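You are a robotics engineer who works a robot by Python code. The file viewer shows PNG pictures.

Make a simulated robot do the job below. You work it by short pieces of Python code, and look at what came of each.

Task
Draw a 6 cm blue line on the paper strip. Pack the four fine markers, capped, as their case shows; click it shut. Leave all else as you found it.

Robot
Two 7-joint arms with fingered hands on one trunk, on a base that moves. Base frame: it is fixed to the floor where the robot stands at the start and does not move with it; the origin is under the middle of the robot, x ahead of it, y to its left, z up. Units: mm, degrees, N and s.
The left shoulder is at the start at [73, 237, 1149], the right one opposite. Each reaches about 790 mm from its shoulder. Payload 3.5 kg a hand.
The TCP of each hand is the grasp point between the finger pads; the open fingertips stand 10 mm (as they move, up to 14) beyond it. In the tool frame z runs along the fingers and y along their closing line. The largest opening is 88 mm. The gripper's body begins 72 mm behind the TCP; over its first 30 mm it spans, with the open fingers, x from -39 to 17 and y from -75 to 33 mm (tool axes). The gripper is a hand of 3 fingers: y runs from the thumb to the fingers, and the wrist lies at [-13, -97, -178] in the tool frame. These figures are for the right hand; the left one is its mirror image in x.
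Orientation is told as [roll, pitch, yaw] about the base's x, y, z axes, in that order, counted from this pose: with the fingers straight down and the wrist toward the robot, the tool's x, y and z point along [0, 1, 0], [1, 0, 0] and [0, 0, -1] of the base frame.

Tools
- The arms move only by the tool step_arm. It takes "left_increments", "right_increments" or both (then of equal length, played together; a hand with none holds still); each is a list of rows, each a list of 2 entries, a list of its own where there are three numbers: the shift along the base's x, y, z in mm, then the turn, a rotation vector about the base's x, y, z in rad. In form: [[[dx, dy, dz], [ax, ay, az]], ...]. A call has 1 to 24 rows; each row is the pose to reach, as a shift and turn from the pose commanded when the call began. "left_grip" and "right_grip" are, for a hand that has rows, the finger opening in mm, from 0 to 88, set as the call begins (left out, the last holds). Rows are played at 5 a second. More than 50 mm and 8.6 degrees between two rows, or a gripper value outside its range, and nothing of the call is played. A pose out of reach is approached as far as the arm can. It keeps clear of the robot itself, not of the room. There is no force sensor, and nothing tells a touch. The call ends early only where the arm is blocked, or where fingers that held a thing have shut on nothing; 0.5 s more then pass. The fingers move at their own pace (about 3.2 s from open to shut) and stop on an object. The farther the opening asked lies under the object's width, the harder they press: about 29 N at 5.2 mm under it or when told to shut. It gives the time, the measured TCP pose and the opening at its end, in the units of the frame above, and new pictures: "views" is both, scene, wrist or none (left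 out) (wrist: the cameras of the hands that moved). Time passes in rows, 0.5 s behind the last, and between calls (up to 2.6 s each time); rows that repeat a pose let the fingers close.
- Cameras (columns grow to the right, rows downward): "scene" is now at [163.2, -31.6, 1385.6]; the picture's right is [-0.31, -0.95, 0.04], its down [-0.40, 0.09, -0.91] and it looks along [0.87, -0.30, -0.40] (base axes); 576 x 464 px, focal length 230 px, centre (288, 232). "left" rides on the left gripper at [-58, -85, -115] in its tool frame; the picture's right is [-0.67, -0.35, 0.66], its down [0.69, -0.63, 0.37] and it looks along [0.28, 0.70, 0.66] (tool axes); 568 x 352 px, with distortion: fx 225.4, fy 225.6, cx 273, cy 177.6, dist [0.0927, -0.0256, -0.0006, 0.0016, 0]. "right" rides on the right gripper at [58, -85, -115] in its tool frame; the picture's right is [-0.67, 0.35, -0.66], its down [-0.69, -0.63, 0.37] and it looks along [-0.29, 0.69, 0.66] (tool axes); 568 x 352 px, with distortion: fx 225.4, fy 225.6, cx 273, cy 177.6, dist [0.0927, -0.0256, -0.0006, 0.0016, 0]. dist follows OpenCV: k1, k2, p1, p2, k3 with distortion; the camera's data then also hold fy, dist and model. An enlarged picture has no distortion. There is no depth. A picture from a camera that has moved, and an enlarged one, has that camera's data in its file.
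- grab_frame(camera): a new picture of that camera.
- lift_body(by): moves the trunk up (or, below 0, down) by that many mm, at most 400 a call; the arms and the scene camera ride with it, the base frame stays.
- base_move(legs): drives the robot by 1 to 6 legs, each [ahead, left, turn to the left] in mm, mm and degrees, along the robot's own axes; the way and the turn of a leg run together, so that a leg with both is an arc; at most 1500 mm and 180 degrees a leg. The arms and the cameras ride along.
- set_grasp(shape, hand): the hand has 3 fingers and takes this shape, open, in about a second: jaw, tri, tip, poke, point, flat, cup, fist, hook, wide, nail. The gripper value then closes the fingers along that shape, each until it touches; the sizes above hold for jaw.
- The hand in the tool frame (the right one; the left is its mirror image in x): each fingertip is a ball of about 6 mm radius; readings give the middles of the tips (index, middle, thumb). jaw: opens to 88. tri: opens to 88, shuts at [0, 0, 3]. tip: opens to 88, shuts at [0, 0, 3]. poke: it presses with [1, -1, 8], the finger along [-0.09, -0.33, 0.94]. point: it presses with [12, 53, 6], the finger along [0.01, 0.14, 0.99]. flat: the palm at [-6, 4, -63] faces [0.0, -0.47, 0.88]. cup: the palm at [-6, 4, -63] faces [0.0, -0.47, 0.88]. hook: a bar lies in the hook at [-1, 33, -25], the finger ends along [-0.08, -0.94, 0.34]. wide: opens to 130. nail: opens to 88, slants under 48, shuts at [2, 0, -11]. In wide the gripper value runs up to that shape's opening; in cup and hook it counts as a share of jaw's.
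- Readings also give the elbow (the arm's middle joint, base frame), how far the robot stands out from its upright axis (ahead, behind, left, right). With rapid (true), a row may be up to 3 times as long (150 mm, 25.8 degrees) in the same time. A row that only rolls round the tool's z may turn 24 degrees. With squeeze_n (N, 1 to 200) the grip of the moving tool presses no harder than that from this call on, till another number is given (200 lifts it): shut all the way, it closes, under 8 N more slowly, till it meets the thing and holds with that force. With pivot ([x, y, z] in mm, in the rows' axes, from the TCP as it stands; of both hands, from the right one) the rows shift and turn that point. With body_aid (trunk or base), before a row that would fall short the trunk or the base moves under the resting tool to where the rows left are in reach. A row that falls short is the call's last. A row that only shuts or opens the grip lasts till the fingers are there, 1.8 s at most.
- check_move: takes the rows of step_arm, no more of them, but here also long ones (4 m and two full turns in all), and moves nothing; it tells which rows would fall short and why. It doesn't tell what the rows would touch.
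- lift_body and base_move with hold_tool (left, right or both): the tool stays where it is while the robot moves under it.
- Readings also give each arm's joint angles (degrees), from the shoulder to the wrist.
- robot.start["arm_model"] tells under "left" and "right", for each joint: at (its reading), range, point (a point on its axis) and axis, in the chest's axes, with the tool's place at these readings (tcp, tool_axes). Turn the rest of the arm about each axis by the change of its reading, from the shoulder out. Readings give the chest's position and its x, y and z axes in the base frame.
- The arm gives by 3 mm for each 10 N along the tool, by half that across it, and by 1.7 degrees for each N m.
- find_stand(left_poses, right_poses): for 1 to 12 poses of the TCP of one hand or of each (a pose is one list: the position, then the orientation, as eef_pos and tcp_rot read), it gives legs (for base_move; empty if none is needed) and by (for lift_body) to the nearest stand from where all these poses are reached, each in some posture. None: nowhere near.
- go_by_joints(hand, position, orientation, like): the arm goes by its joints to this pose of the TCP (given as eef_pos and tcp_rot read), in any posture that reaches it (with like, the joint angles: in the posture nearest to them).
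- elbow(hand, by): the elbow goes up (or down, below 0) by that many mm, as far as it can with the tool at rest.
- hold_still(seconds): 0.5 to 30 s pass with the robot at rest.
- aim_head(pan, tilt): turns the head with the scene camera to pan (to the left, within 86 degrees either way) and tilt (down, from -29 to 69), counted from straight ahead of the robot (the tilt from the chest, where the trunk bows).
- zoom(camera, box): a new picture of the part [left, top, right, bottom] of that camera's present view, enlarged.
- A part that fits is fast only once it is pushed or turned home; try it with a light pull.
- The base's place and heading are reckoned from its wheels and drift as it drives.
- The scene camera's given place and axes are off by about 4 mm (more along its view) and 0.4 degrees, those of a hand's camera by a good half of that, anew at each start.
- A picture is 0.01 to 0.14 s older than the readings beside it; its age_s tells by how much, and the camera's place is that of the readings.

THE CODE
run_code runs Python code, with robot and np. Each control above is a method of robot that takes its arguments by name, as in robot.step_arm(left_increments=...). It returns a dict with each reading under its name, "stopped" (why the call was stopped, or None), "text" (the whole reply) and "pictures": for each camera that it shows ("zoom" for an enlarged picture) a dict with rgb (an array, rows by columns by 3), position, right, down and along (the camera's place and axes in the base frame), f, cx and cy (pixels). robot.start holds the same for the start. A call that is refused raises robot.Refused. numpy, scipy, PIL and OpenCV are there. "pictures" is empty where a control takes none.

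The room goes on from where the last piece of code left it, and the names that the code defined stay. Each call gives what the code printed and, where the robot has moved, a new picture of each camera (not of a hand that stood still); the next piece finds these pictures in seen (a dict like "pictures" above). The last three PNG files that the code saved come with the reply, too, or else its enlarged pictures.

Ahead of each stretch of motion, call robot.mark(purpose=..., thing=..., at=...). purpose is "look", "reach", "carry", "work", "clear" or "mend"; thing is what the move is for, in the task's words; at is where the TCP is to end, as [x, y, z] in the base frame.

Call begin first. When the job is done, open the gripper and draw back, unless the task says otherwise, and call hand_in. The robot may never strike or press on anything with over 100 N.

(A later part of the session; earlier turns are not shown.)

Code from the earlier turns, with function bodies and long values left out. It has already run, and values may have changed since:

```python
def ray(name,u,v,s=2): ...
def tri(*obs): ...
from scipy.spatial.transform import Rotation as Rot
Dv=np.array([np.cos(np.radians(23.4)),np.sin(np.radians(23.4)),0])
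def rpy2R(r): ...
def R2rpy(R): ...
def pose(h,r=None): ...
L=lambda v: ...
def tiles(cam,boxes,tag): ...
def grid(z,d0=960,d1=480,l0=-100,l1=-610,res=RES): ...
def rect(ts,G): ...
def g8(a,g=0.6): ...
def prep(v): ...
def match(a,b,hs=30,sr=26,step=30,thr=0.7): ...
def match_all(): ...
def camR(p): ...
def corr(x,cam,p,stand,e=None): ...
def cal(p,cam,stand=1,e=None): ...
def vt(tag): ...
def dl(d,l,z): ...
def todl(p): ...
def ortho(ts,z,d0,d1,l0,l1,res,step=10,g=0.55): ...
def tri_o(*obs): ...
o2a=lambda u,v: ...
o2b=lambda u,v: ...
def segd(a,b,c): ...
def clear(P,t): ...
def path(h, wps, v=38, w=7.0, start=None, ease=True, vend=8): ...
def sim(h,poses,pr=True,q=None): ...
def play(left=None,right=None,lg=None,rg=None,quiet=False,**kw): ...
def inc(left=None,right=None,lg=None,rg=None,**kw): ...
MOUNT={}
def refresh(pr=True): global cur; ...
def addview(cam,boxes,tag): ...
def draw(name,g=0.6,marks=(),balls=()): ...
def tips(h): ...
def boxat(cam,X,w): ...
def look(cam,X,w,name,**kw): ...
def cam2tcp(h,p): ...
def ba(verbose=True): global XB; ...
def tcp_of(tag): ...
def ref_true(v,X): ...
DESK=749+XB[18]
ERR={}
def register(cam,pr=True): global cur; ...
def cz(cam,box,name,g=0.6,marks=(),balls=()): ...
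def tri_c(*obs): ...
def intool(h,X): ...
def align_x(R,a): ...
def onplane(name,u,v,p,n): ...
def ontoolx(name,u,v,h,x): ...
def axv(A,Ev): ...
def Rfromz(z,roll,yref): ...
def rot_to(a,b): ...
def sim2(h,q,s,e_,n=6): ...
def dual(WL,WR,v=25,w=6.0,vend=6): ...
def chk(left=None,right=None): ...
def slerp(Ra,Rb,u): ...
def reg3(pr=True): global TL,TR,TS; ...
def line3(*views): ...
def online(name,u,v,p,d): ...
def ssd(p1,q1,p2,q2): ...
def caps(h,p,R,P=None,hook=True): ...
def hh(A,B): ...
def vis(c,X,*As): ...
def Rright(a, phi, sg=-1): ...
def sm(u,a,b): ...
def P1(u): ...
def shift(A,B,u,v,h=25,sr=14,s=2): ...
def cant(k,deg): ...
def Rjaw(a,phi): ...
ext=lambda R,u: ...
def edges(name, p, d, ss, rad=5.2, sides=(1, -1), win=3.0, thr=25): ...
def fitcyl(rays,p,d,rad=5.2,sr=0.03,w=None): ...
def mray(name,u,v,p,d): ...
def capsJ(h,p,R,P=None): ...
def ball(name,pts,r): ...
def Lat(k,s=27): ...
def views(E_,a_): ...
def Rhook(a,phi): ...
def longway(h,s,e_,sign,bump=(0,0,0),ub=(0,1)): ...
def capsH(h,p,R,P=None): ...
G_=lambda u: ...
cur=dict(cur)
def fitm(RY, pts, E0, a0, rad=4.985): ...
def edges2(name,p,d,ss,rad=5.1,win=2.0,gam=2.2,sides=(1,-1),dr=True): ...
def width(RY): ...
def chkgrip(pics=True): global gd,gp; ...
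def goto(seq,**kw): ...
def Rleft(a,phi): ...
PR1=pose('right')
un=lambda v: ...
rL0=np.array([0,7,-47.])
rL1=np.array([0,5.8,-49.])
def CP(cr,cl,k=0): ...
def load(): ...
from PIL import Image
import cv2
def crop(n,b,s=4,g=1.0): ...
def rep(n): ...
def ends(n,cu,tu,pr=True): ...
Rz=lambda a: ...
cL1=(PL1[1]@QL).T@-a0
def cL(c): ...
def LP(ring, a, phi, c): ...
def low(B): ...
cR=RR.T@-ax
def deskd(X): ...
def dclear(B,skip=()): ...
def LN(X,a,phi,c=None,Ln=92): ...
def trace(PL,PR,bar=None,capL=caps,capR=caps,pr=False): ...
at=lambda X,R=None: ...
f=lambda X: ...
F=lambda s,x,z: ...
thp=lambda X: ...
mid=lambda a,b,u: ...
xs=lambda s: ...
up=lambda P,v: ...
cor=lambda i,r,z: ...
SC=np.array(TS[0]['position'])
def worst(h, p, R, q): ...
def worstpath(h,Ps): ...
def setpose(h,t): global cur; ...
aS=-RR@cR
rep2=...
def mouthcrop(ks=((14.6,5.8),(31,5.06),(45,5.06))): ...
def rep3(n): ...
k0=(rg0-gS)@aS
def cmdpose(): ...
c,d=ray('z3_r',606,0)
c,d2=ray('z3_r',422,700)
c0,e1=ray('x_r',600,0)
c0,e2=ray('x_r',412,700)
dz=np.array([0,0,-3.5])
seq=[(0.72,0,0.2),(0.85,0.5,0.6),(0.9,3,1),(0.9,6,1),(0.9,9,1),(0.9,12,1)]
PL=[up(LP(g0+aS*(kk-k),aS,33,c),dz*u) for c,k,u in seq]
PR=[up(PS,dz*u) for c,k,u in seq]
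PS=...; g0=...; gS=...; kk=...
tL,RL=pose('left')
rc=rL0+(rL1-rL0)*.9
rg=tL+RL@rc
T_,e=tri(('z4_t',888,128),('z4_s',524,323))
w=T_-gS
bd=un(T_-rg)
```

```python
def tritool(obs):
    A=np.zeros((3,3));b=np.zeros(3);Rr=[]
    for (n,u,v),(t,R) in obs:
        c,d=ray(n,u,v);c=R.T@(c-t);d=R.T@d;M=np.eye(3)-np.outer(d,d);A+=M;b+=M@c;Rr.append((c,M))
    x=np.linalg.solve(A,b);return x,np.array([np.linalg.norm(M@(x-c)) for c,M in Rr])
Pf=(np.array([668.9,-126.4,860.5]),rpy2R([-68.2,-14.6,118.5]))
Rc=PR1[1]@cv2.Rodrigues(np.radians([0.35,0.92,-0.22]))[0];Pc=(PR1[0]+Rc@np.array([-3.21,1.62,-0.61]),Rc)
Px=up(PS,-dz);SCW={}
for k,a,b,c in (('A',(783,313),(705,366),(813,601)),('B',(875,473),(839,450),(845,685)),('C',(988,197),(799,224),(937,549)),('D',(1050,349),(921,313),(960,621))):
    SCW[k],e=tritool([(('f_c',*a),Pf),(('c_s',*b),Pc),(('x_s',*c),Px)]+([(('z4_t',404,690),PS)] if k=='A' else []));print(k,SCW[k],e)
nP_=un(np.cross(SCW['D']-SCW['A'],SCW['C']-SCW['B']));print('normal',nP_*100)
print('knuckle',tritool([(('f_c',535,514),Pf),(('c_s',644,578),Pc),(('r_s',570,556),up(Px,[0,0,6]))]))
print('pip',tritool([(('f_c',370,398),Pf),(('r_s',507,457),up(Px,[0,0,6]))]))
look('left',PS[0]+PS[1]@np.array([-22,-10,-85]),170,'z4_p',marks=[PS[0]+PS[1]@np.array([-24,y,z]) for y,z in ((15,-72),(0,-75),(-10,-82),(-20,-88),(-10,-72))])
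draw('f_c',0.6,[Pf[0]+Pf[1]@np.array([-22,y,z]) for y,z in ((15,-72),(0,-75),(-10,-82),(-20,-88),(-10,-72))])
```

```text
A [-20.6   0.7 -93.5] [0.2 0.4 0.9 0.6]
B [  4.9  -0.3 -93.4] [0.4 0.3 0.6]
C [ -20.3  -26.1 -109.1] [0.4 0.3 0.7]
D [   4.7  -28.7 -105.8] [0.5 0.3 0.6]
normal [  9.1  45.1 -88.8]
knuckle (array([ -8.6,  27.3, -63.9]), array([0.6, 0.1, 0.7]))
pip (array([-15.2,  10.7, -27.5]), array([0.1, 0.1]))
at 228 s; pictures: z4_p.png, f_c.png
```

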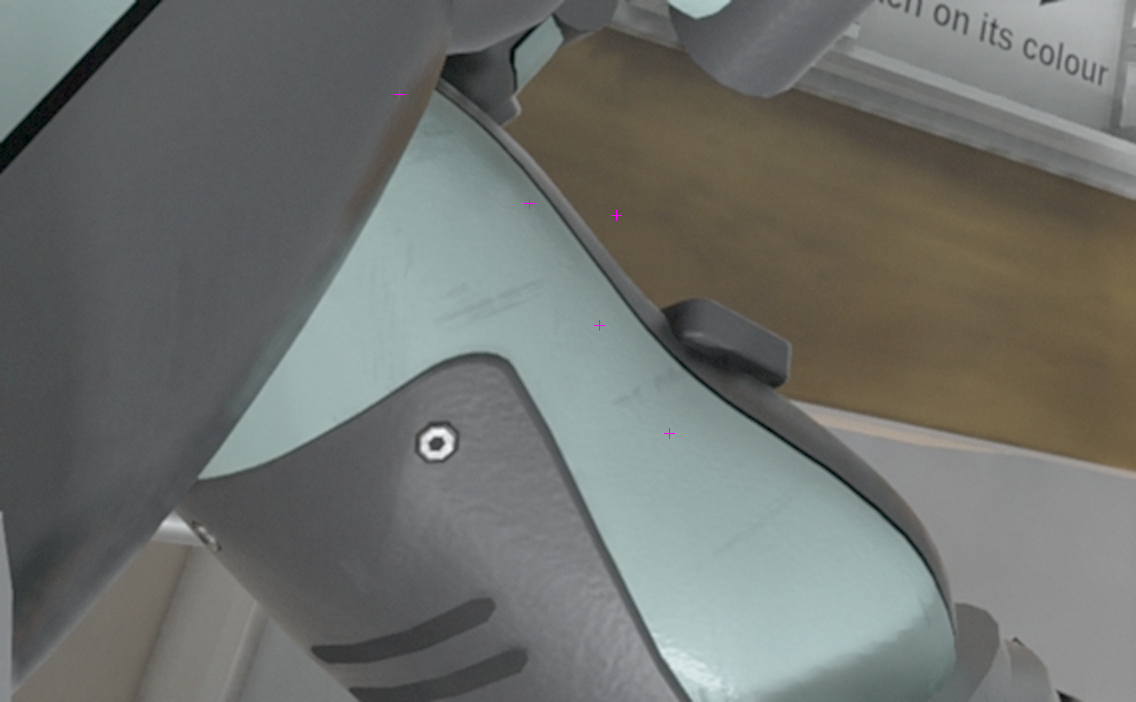

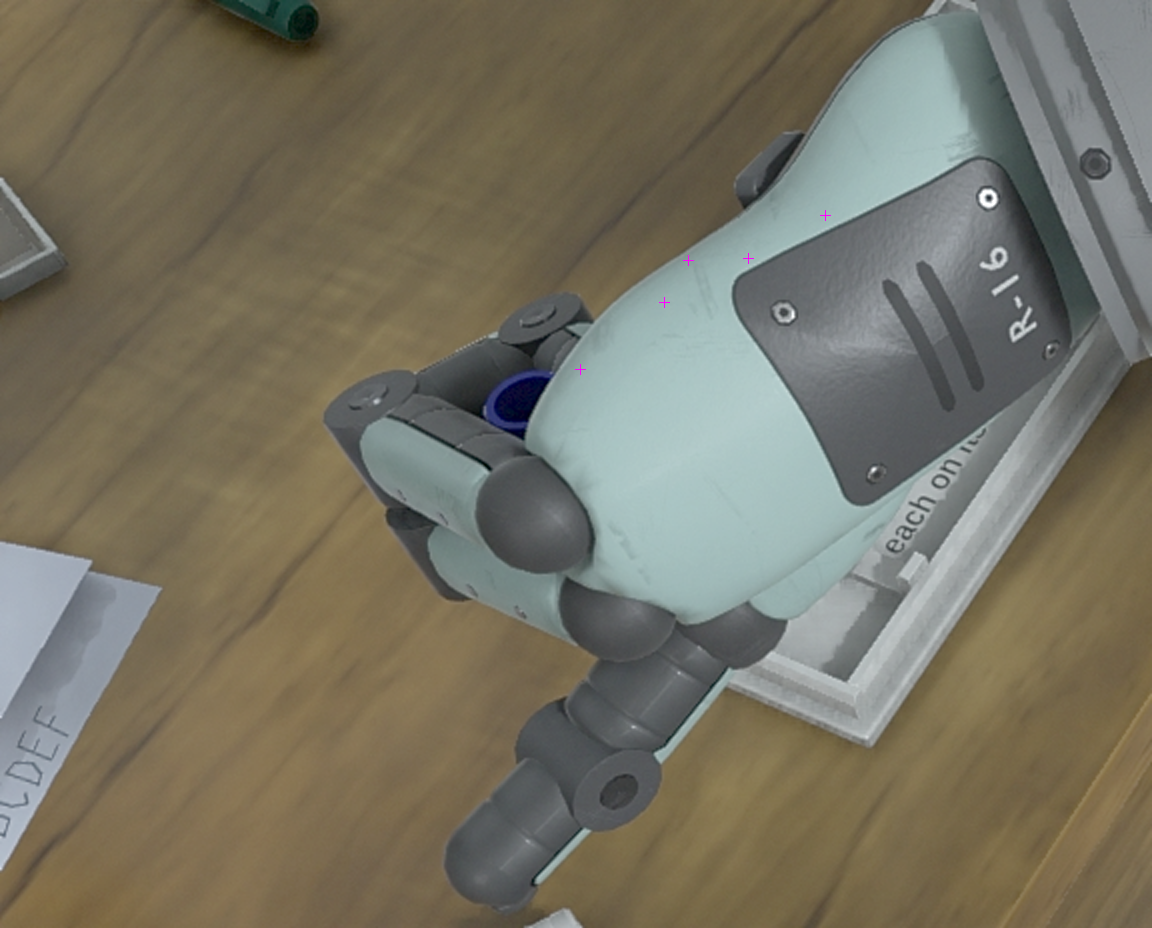

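```python
reg3(False);setpose('right',PS[0]);cur['right_tcp_rot']=L(R2rpy(PS[1]))
tL,RL=pose('left');rg=tL+RL@rc;b_=un(bd+aS);RX=Rjaw(-b_,33)
print(np.degrees(Rot.from_matrix(RX@RL.T).magnitude()))
tab=[(0.6,(7.2,-47),0.08),(1.5,(9.3,-44.6),0.28),(3,(11.3,-43),0.5),(7,(12.6,-42.3),0.7),(13,(13.4,-42),0.87),(20,(13.6,-41.8),0.97),(25,(13.6,-41.8),1)]
PL=[]
for k,yz,u in tab:
    R=ext(RX@RL.T,u)@RL;PL.append((rg+b_*k-R@np.array([0,*yz]),R))
A,B=trace(PL,[],pr=True);worstpath('left',PL)
PE=np.array([24,0,-78.5]);pp=(T_-RX@PE,RX);A,B=trace([up(pp,aS*8),pp,up(pp,-aS*22)],[]);print(vis(SC,T_,B),vis(SC,T_-aS*30,B))
if chk(PL):
    robot.mark(purpose="clear",thing="blue marker",at=L(PL[-1][0]))
    play(PL,lg=25);CMD=PL[-1];rep2('z5',-14.5)
```

```text
right no match
18.921810137628988
[42.0, 11.0, 46.0, 7.0, 0.0, 71.0, -4.0, -351.0, 97.0] ('palm', 'palm')
[41.0, 11.0, 44.0, 8.0, 0.0, 74.0, -4.0, -351.0, 97.0] ('palm', 'palm')
[41.0, 11.0, 42.0, 10.0, 0.0, 76.0, -4.0, -351.0, 97.0] ('palm', 'palm')
[40.0, 11.0, 41.0, 13.0, 0.0, 81.0, -4.0, -351.0, 97.0] ('palm', 'palm')
[40.0, 11.0, 42.0, 18.0, 0.0, 87.0, -4.0, -351.0, 97.0] ('palm', 'palm')
[40.0, 11.0, 44.0, 24.0, 0.0, 92.0, -4.0, -351.0, 98.0] ('palm', 'palm')
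[40.0, 11.0, 46.0, 29.0, 0.0, 96.0, -4.0, -351.0, 98.0] ('palm', 'palm')
7 rows; min [mL mR flowers hh bar deskL deskR elbR sw] [40.0, 11.0, 41.0, 7.0, 0.0, 71.0, -4.0, -351.0, 97.0] end [  65.   26. -107.   97.   24. -117.  -98.] [  40.   -2.  -26.   34.  132.  -70. -161.]
left [(97, 26, -104, (0, 49)), (97, 26, -107, (0, 49)), (97, 25, -110, (-1, 49)), (97, 24, -113, (-1, 49)), (97, 24, -115, (-1, 49)), (98, 25, -116, (0, 50)), (98, 25, -117, (1, 50))]
3 rows; min [mL mR flowers hh bar deskL deskR elbR sw] [40.0, 11.0, 68.0, 36.0, 0.0, 114.0, -4.0, -351.0, 104.0] end [  72.   25. -107.   92.   25. -108. -102.] [  40.   -2.  -26.   34.  132.  -70. -161.]
(np.float64(-15.985304011202448), 'palm') (np.float64(-17.866424012141984), 'flange')
['every row is in reach']
t 229.6 stopped: None
  left [646.3, -187.6, 869.2] [-83.6, 14.9, 29.8] w 10.3 q [65.6, 25.6, -107.5, 96.6, 24.2, -117.2, -96.7] elb [609.6, 114.4, 1072.3] l -137 sw 98 tips [[-5.1, 6.7, -35.0], [9.2, 4.3, -34.7], [-35.5, 43.7, -36.4]]
  chest [187.3, 24.4, 1206.6] [0.8565, -0.5094, -0.0825] base [191.7, 20.7, -30.8] [509.0, 264.0, 361.0, 305.0]
["left joints allow a turn about the tool's z of: [130.0, -360.0]"]
right no match
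left off [ 0.5 -1.  -1.7] along -1.6 right off [ 2.6 -1.9  1.4]
tail [45.49, 11.62, 0.69] cap [103.19, -77.61, 0.86]
at 230 s; pictures: scene, left, z5_s.png, z5_r.png, z5_t.png
```

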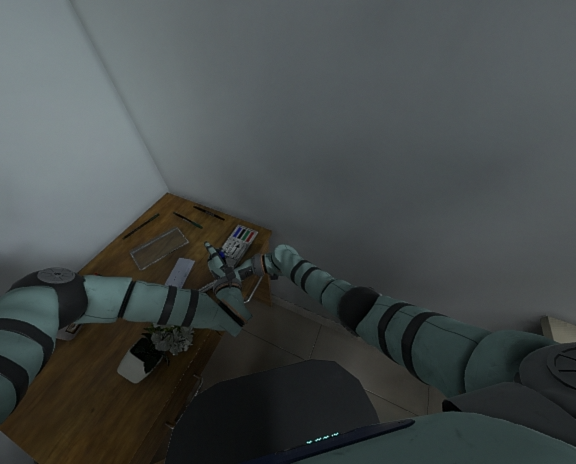

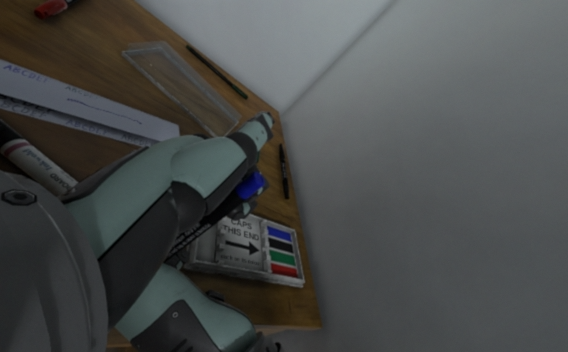

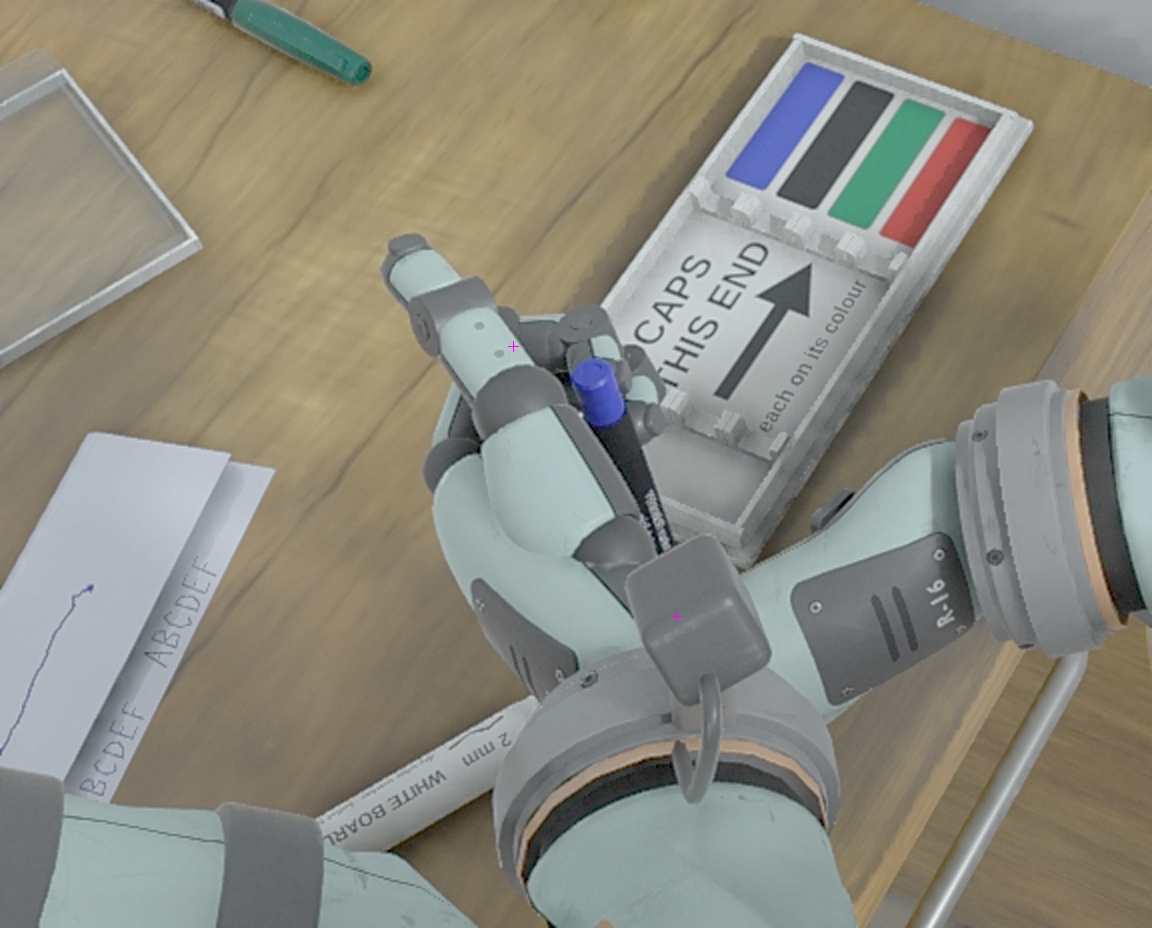

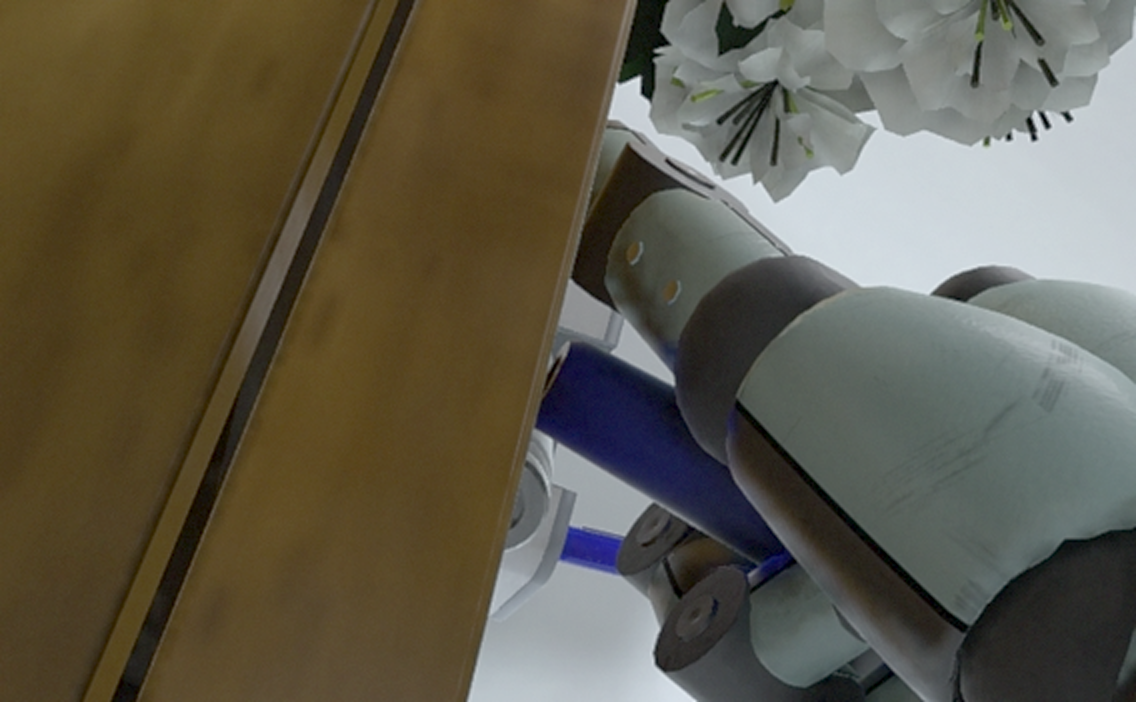

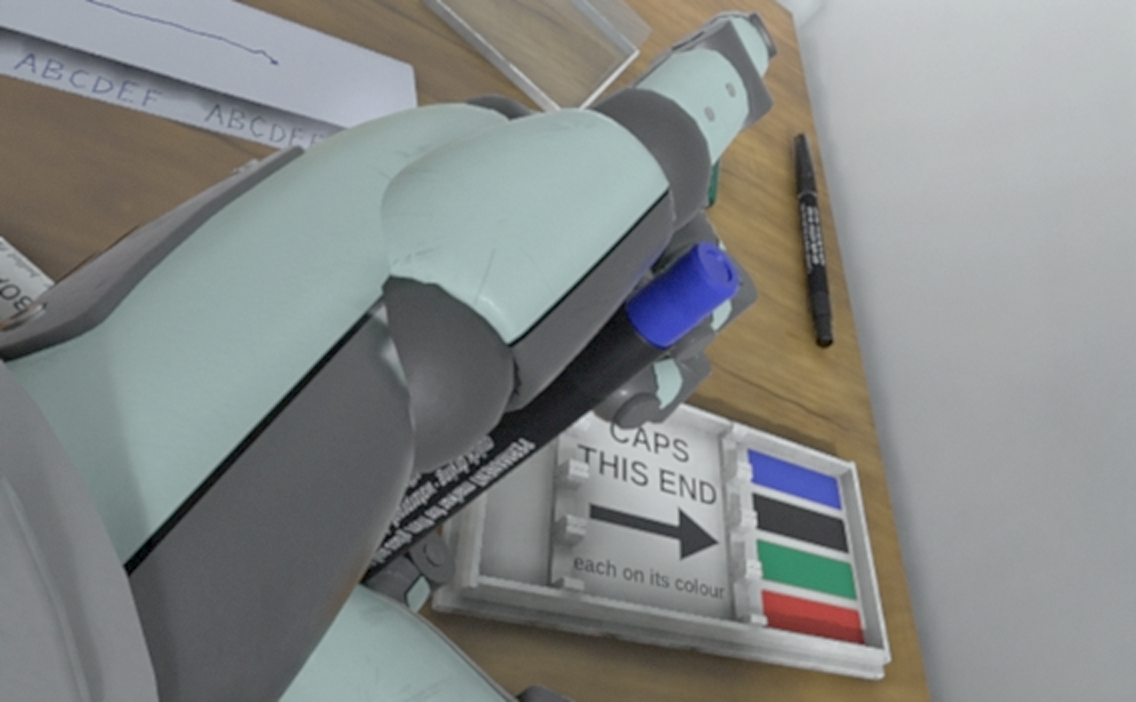

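```python
tL,RL=pose('left')
T_,e=tri(('z5_t',716,267),('z5_s',592,376));w=T_-gS;print('tail',T_,'along',w@aS,'off',w-aS*(w@aS),e,'tool',intool('left',T_))
RY=edges2('z5_t',T_,un(gS-T_),np.arange(16,85,2.),rad=5.06,win=2.5)+edges2('z5_s',T_,un(gS-T_),np.arange(16,70,2.),rad=5.06,win=2.5)
print(len(RY));E_,d_=fitm(RY,[('z5_t',716,267,0,0.3),('z5_s',592,376,0,0.3)],T_,un(gS-T_),rad=5.06)
bd=-d_;print('tail',E_,'dir',bd*100,'tilt from vertical',np.degrees(np.arccos(bd[2])),'vs aS',np.degrees(np.arccos(bd@aS)))
X=E_+d_*((gS-E_)@d_);print('miss at ring',X-gS,'in right',PS[1].T@d_*100,'cR',cR*100,'length to desk',(E_[2]-DESK-0.5)/bd[2])
for t in tips('left')[:2]:w=t-E_;print('tip gap',np.linalg.norm(w-d_*(w@d_))-11.5)
print(cur['right_fingertips'])
```

```text
tail [ 625.3 -147.8  895.8] along 106.47757244887292 off [-13.6  -8.7   3.8] [0.1 0.1] tool [-21.2  -4.5 -46.1]
73
res 3.34 [np.float64(0.43), np.float64(1.22)]
tail [ 628.6 -148.9  892.9] dir [-10.1   1.5  99.5] tilt from vertical 5.861467500722758 vs aS 19.76145002740088
miss at ring [25.5 -6.9  2.7] in right [ 84.9 -28.8  44.3] cR [ 96.6 -22.3  12.7] length to desk 143.48885641811628
tip gap -5.240009218018776
tip gap -5.974141016232284
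[[6.0, -0.8, -54.8], [-7.3, -2.3, -57.9], [40.8, 41.1, -34.7]]
at 230 s; pictures: z5_t.png, z5_s.png
```

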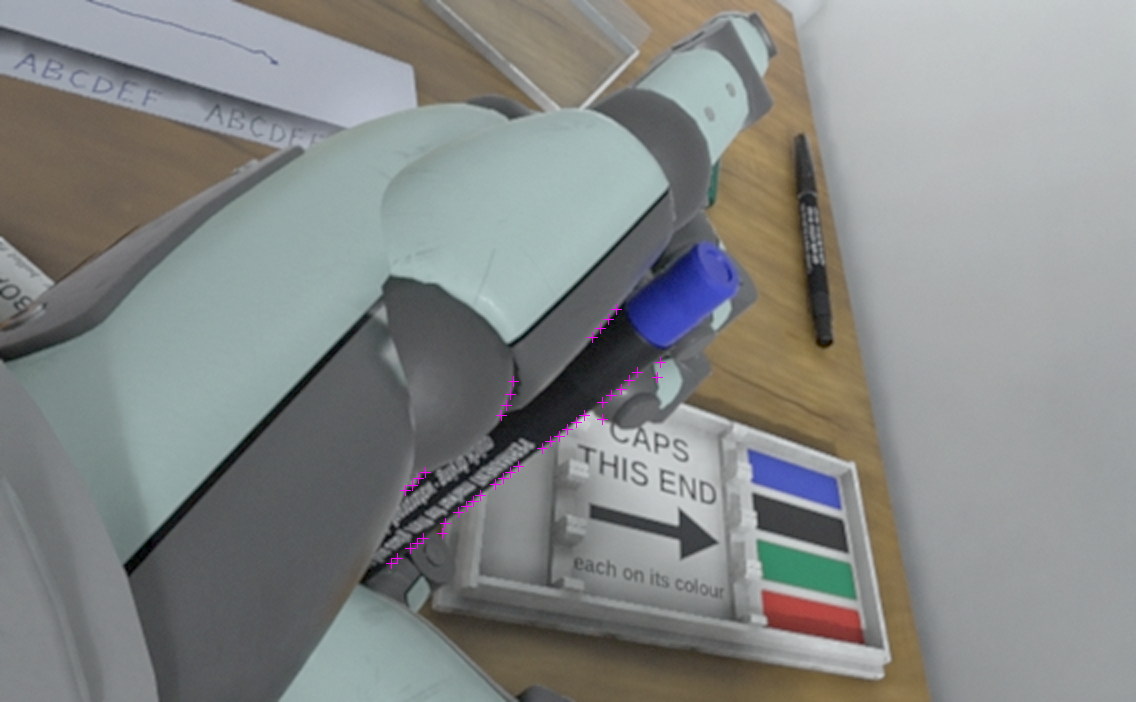

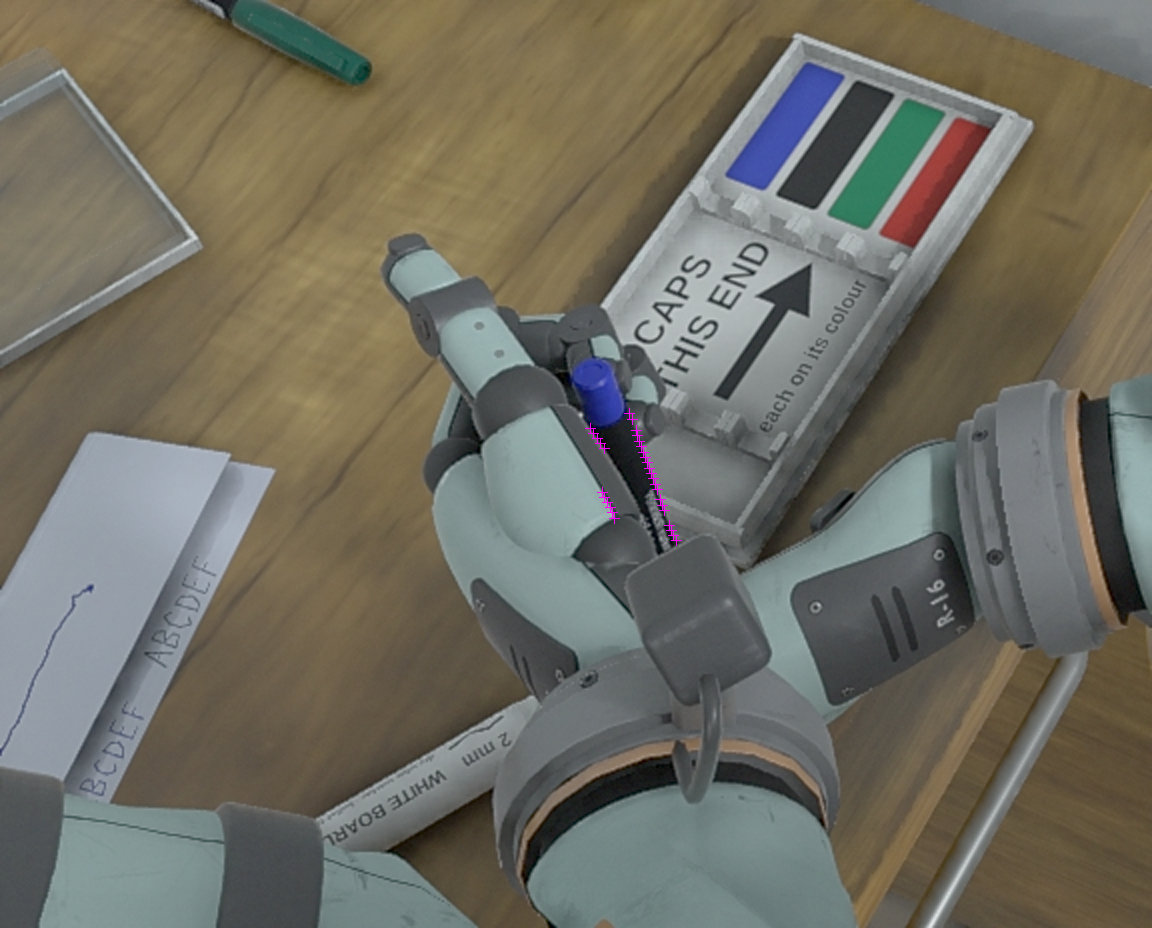

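```python
setpose('right',PS[0]);bd=un(T_-gS);RX=Rjaw(-bd,33);print(np.degrees(Rot.from_matrix(RX@RL.T).magnitude()),RL.T@-bd*100)
t0=intool('left',T_);t1=np.array([30,-6,-49.])
PL=[]
for u in (0.08,0.25,0.5,0.75,0.92,1):
    R=ext(RX@RL.T,u)@RL;PL.append((T_-R@(t0+(t1-t0)*u),R))
A,B=trace(PL,[]);worstpath('left',PL)
if chk(PL):
    robot.mark(purpose="reach",thing="blue marker's tail",at=L(T_-RX@PE))
    play(PL,lg=55);CMD=PL[-1];rep2('z6',-21)
```

```text
10.477384445232833 [98.3 18.   2.1]
6 rows; min [mL mR flowers hh bar deskL deskR elbR sw] [39.0, 11.0, 47.0, 30.0, 0.0, 97.0, -4.0, -351.0, 99.0] end [  69.   28. -106.  101.   26. -125. -102.] [  40.   -2.  -26.   34.  132.  -70. -161.]
left [(99, 25, -117, (1, 51)), (99, 26, -118, (2, 51)), (100, 26, -120, (4, 52)), (100, 27, -122, (6, 40)), (100, 27, -124, (6, 40)), (100, 28, -124, (6, 40))]
['every row is in reach']
t 231.3 stopped: None
  left [657.4, -189.0, 920.6] [-84.8, 4.3, 29.2] w 25.1 q [68.8, 28.8, -105.8, 101.8, 25.8, -125.5, -102.8] elb [621.6, 118.9, 1092.0] l -138 sw 99 tips [[-6.0, 13.3, -23.9], [8.6, 14.1, -18.7], [-41.9, 40.1, -35.4]]
  chest [187.3, 24.4, 1206.6] [0.8566, -0.5094, -0.0825] base [191.7, 20.7, -30.8] [519.0, 264.0, 370.0, 305.0]
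["left joints allow a turn about the tool's z of: [120.0, -360.0]"]
right no match
left off [-1.4  2.1  0.1] along -0.1 right off [ 2.5 -1.9  1.3]
tail [np.int64(-41), np.int64(60), np.float32(0.84612286)] cap [104.2, -79.62, 0.86]
at 231 s; pictures: scene, left, z6_s.png, z6_r.png, z6_t.png
```

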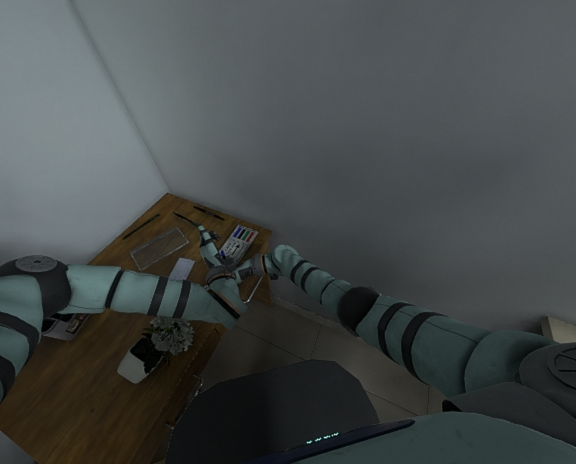

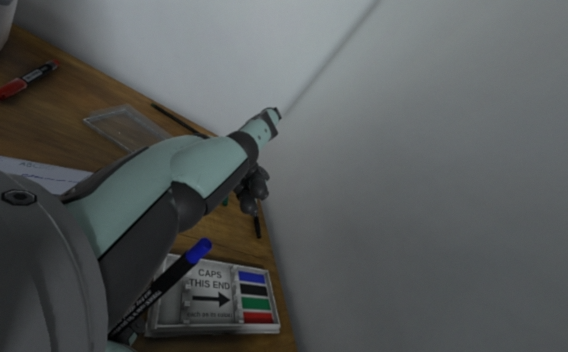

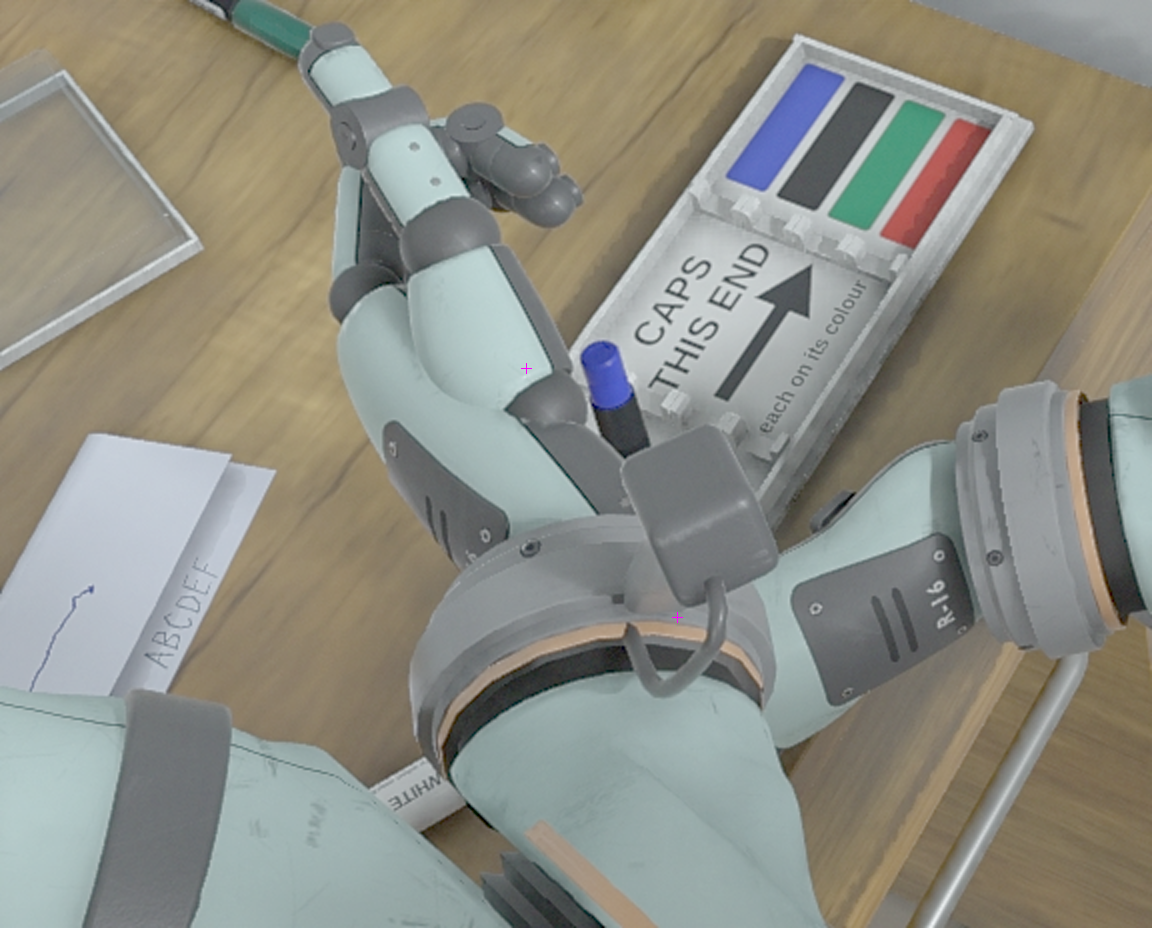

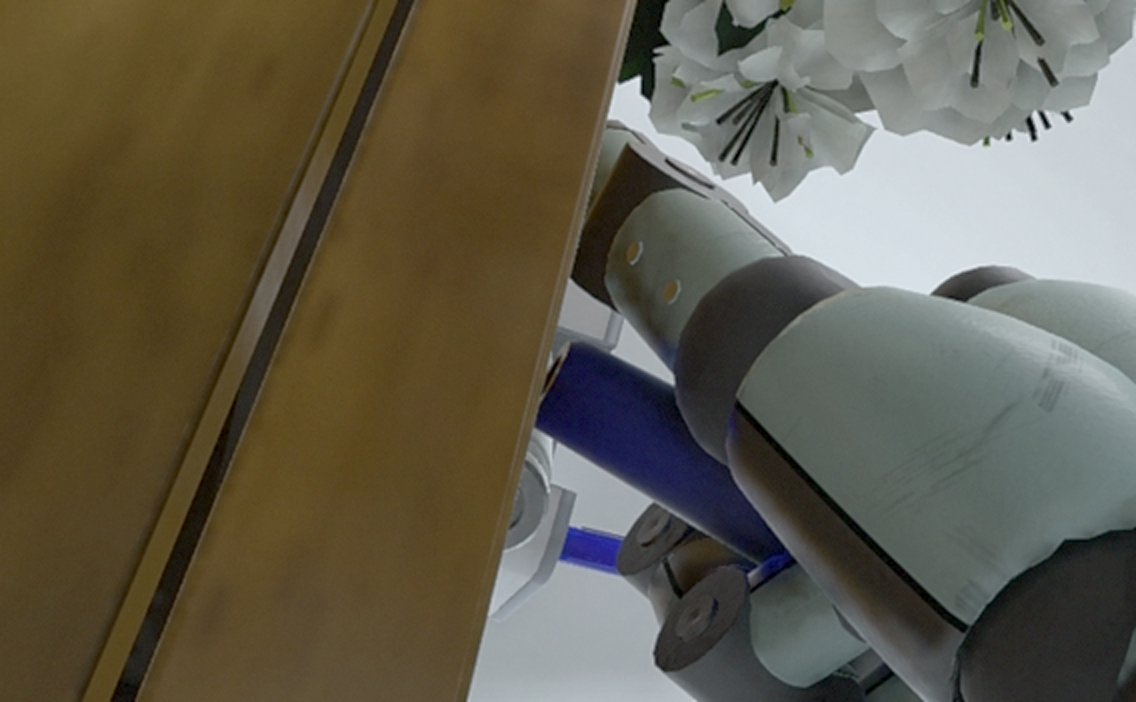

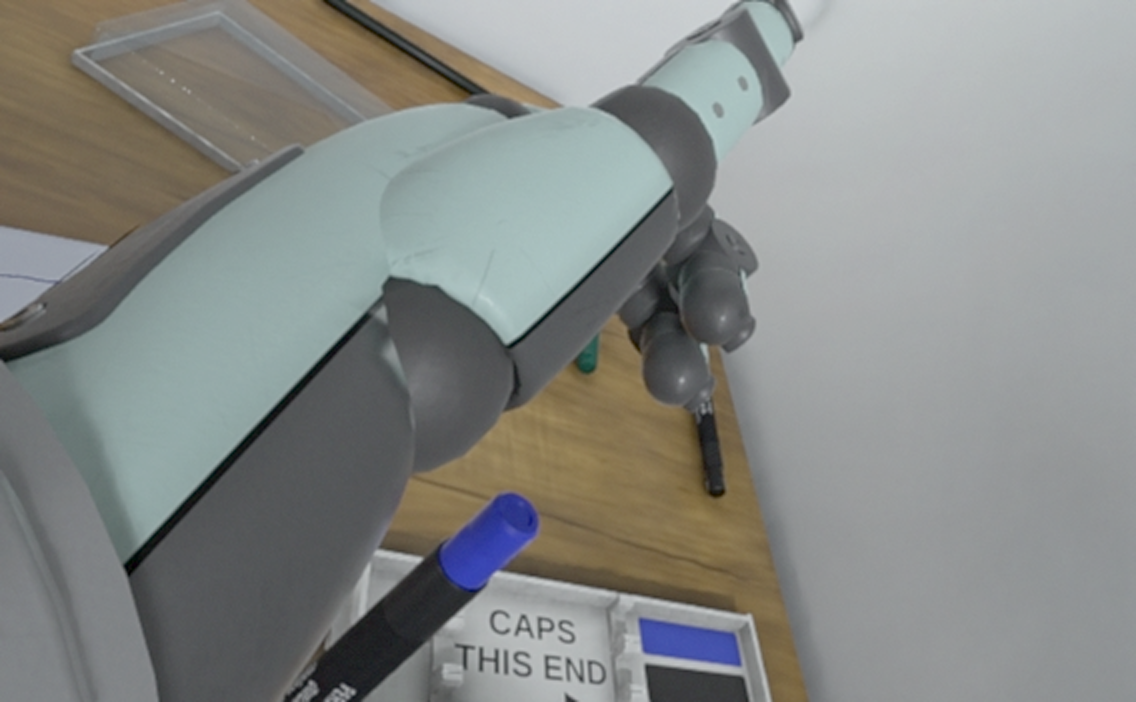

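```python
tL,RL=pose('left');setpose('right',PS[0])
T_,e=tri(('z6_t',516,515),('z6_s',601,358));print('tail',T_,e,'tool',intool('left',T_),'from ring',np.linalg.norm(T_-gS));T6=T_.copy()
bd=un(T_-gS);print('tilt',np.degrees(np.arccos(bd[2])));RX=Rjaw(-bd,33)
pp=lambda k:(T_-bd*k-RX@PE,RX)
PL=[mid((tL,RL),pp(-6),u) for u in (0.2,0.55,0.87)]+[pp(k) for k in (-5,-1,2.5,5.5,8.5,11)]
A,B=trace(PL,[]);worstpath('left',PL[-1:])
if chk(PL):
    robot.mark(purpose="work",thing="blue marker's cap home",at=L(PL[-1][0]))
    play(PL);CMD=PL[-1];rep2('z7',-24)
    tL,RL=pose('left');rv=RL.T@np.degrees(Rot.from_matrix(RL@CMD[1].T).as_rotvec());print('rot give',rv,'~N',np.linalg.norm(rv)/0.134,'palm point moved',(T_-(tL+RL@PE))@bd)
```

```text
tail [ 628.3 -151.8  895.8] [0. 0.] tool [ 29.6  -5.4 -41.3] from ring 108.3938633855969
tilt 9.061925323274487
9 rows; min [mL mR flowers hh bar deskL deskR elbR sw] [39.0, 11.0, 69.0, 36.0, 0.0, 116.0, -4.0, -351.0, 100.0] end [  71.   22. -108.   90.   27. -116. -106.] [  40.   -2.  -26.   33.  133.  -70. -161.]
left [(103, 22, -116, (-8, 43))]
['every row is in reach']
t 233.5 stopped: None
  left [670.4, -224.8, 898.6] [-81.9, 4.5, 29.4] w 25.1 q [71.3, 22.8, -107.2, 91.4, 26.8, -116.2, -106.4] elb [608.5, 85.1, 1094.1] l -164 sw 103 tips [[-6.0, 13.3, -23.9], [8.6, 14.1, -18.7], [-41.9, 40.1, -35.4]]
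  chest [187.2, 24.1, 1206.6] [0.8566, -0.5094, -0.0826] base [191.7, 20.7, -30.8] [547.0, 264.0, 339.0, 306.0]
["left joints allow a turn about the tool's z of: [120.0, -360.0]"]
right no match
left off [ 1.  -2.2  1. ] along 1.1 right off [ 2.5 -0.8 -0.1]
tail [np.int64(-41), np.int64(60), np.float32(0.84885794)] cap [105.03, -79.04, 0.86]
rot give [0.3 0.5 0.1] ~N 4.335104577947832 palm point moved 9.026277181080314
at 233 s; pictures: scene, left, z7_s.png, z7_r.png, z7_t.png
```

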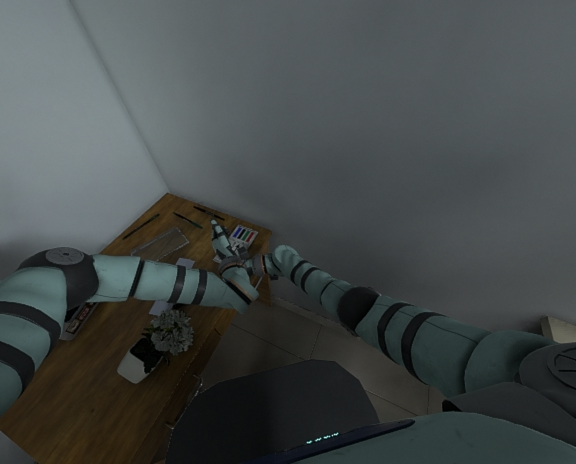

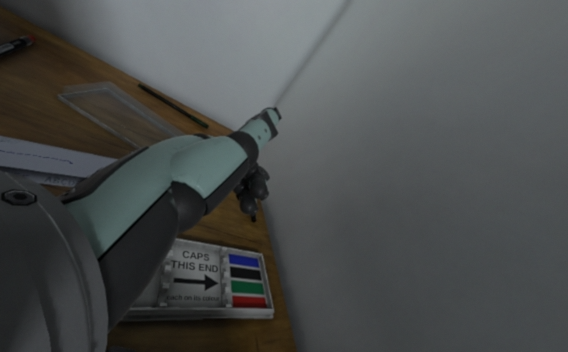

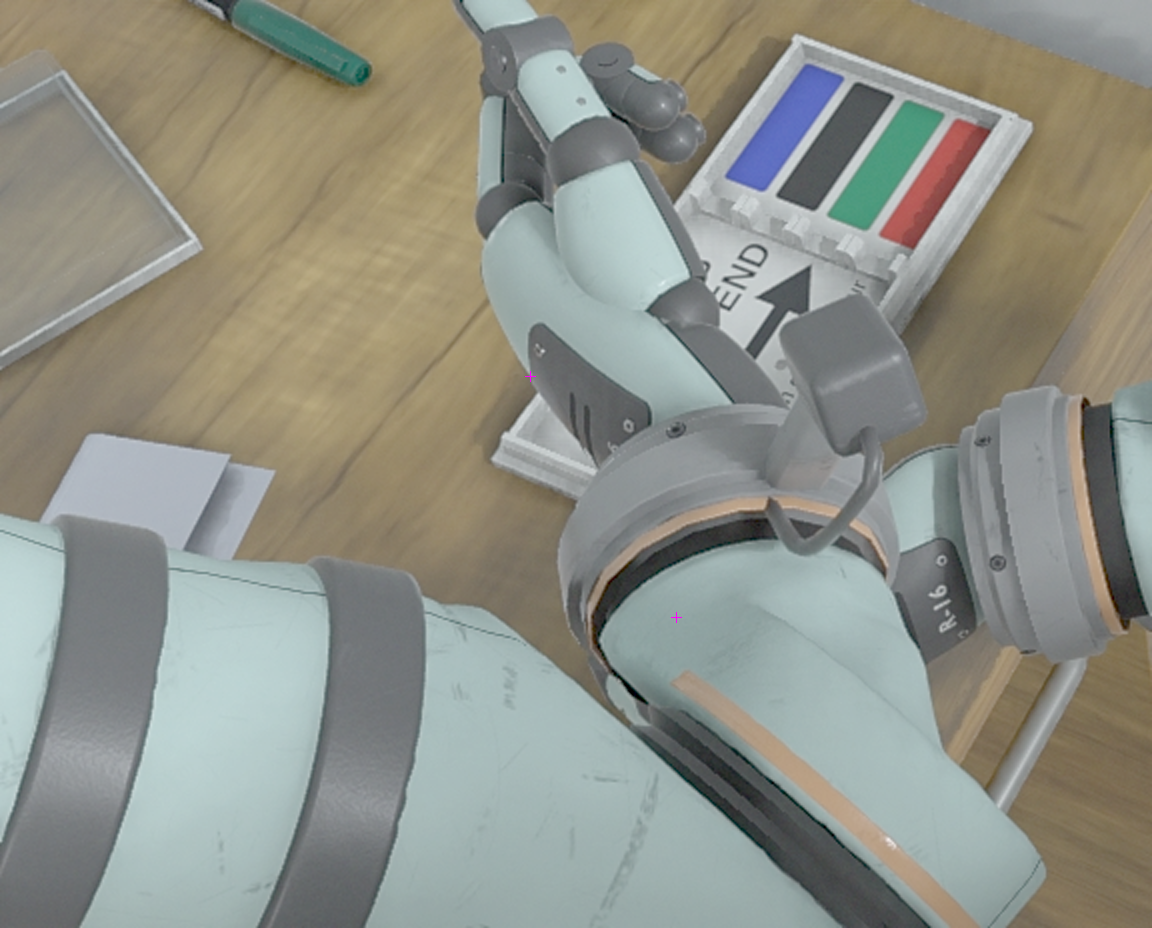

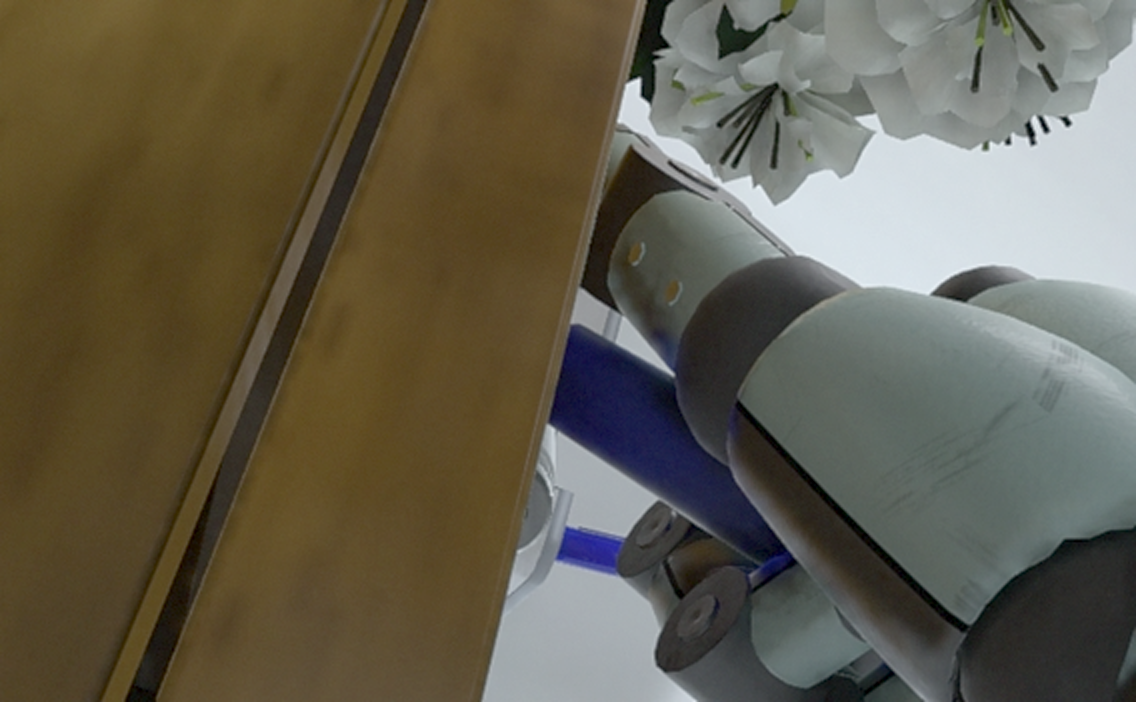

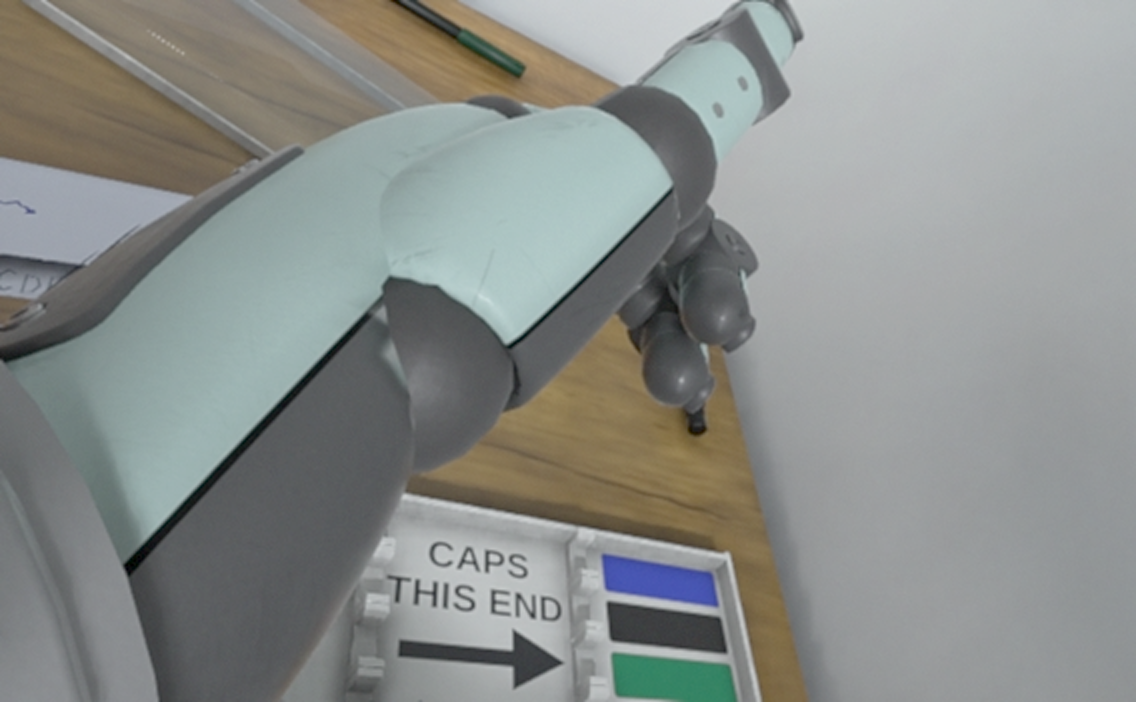

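```python
rows=[-bd*k for k in (2.5,5,7.5)]
robot.mark(purpose="work",thing="blue marker's cap home",at=L(CMD[0]+rows[-1]))
inc(rows);CMD=(CMD[0]+rows[-1],CMD[1]);rep2('z8',-24)
tL,RL=pose('left');rv=RL.T@np.degrees(Rot.from_matrix(RL@CMD[1].T).as_rotvec());print('rot give',rv,'~N',np.linalg.norm(rv)/0.134,'palm point moved',(T_-(tL+RL@PE))@bd)
```

```text
t 234.6 stopped: None
  left [667.4, -223.6, 895.0] [-80.5, 4.4, 29.3] w 25.1 q [71.5, 22.6, -107.5, 91.2, 27.5, -115.1, -107.6] elb [609.3, 82.8, 1094.4] l -166 sw 103 tips [[-6.0, 13.3, -23.9], [8.6, 14.1, -18.7], [-41.9, 40.1, -35.4]]
  chest [185.9, 24.8, 1206.9] [0.8566, -0.5094, -0.0815] base [191.8, 20.7, -30.8] [546.0, 264.0, 337.0, 306.0]
["left joints allow a turn about the tool's z of: [120.0, -360.0]"]
right no match
left off [ 0.7 -3.1  4.7] along 4.6 right off [ 2.1 -0.4  0.3]
tail [np.int64(-41), np.int64(60), np.float32(0.8480633)] cap [104.9, -80.11, 0.86]
rot give [0.3 2.  0.3] ~N 15.272302297339815 palm point moved 10.82401603695769
at 235 s; pictures: scene, left, z8_s.png, z8_r.png, z8_t.png
```

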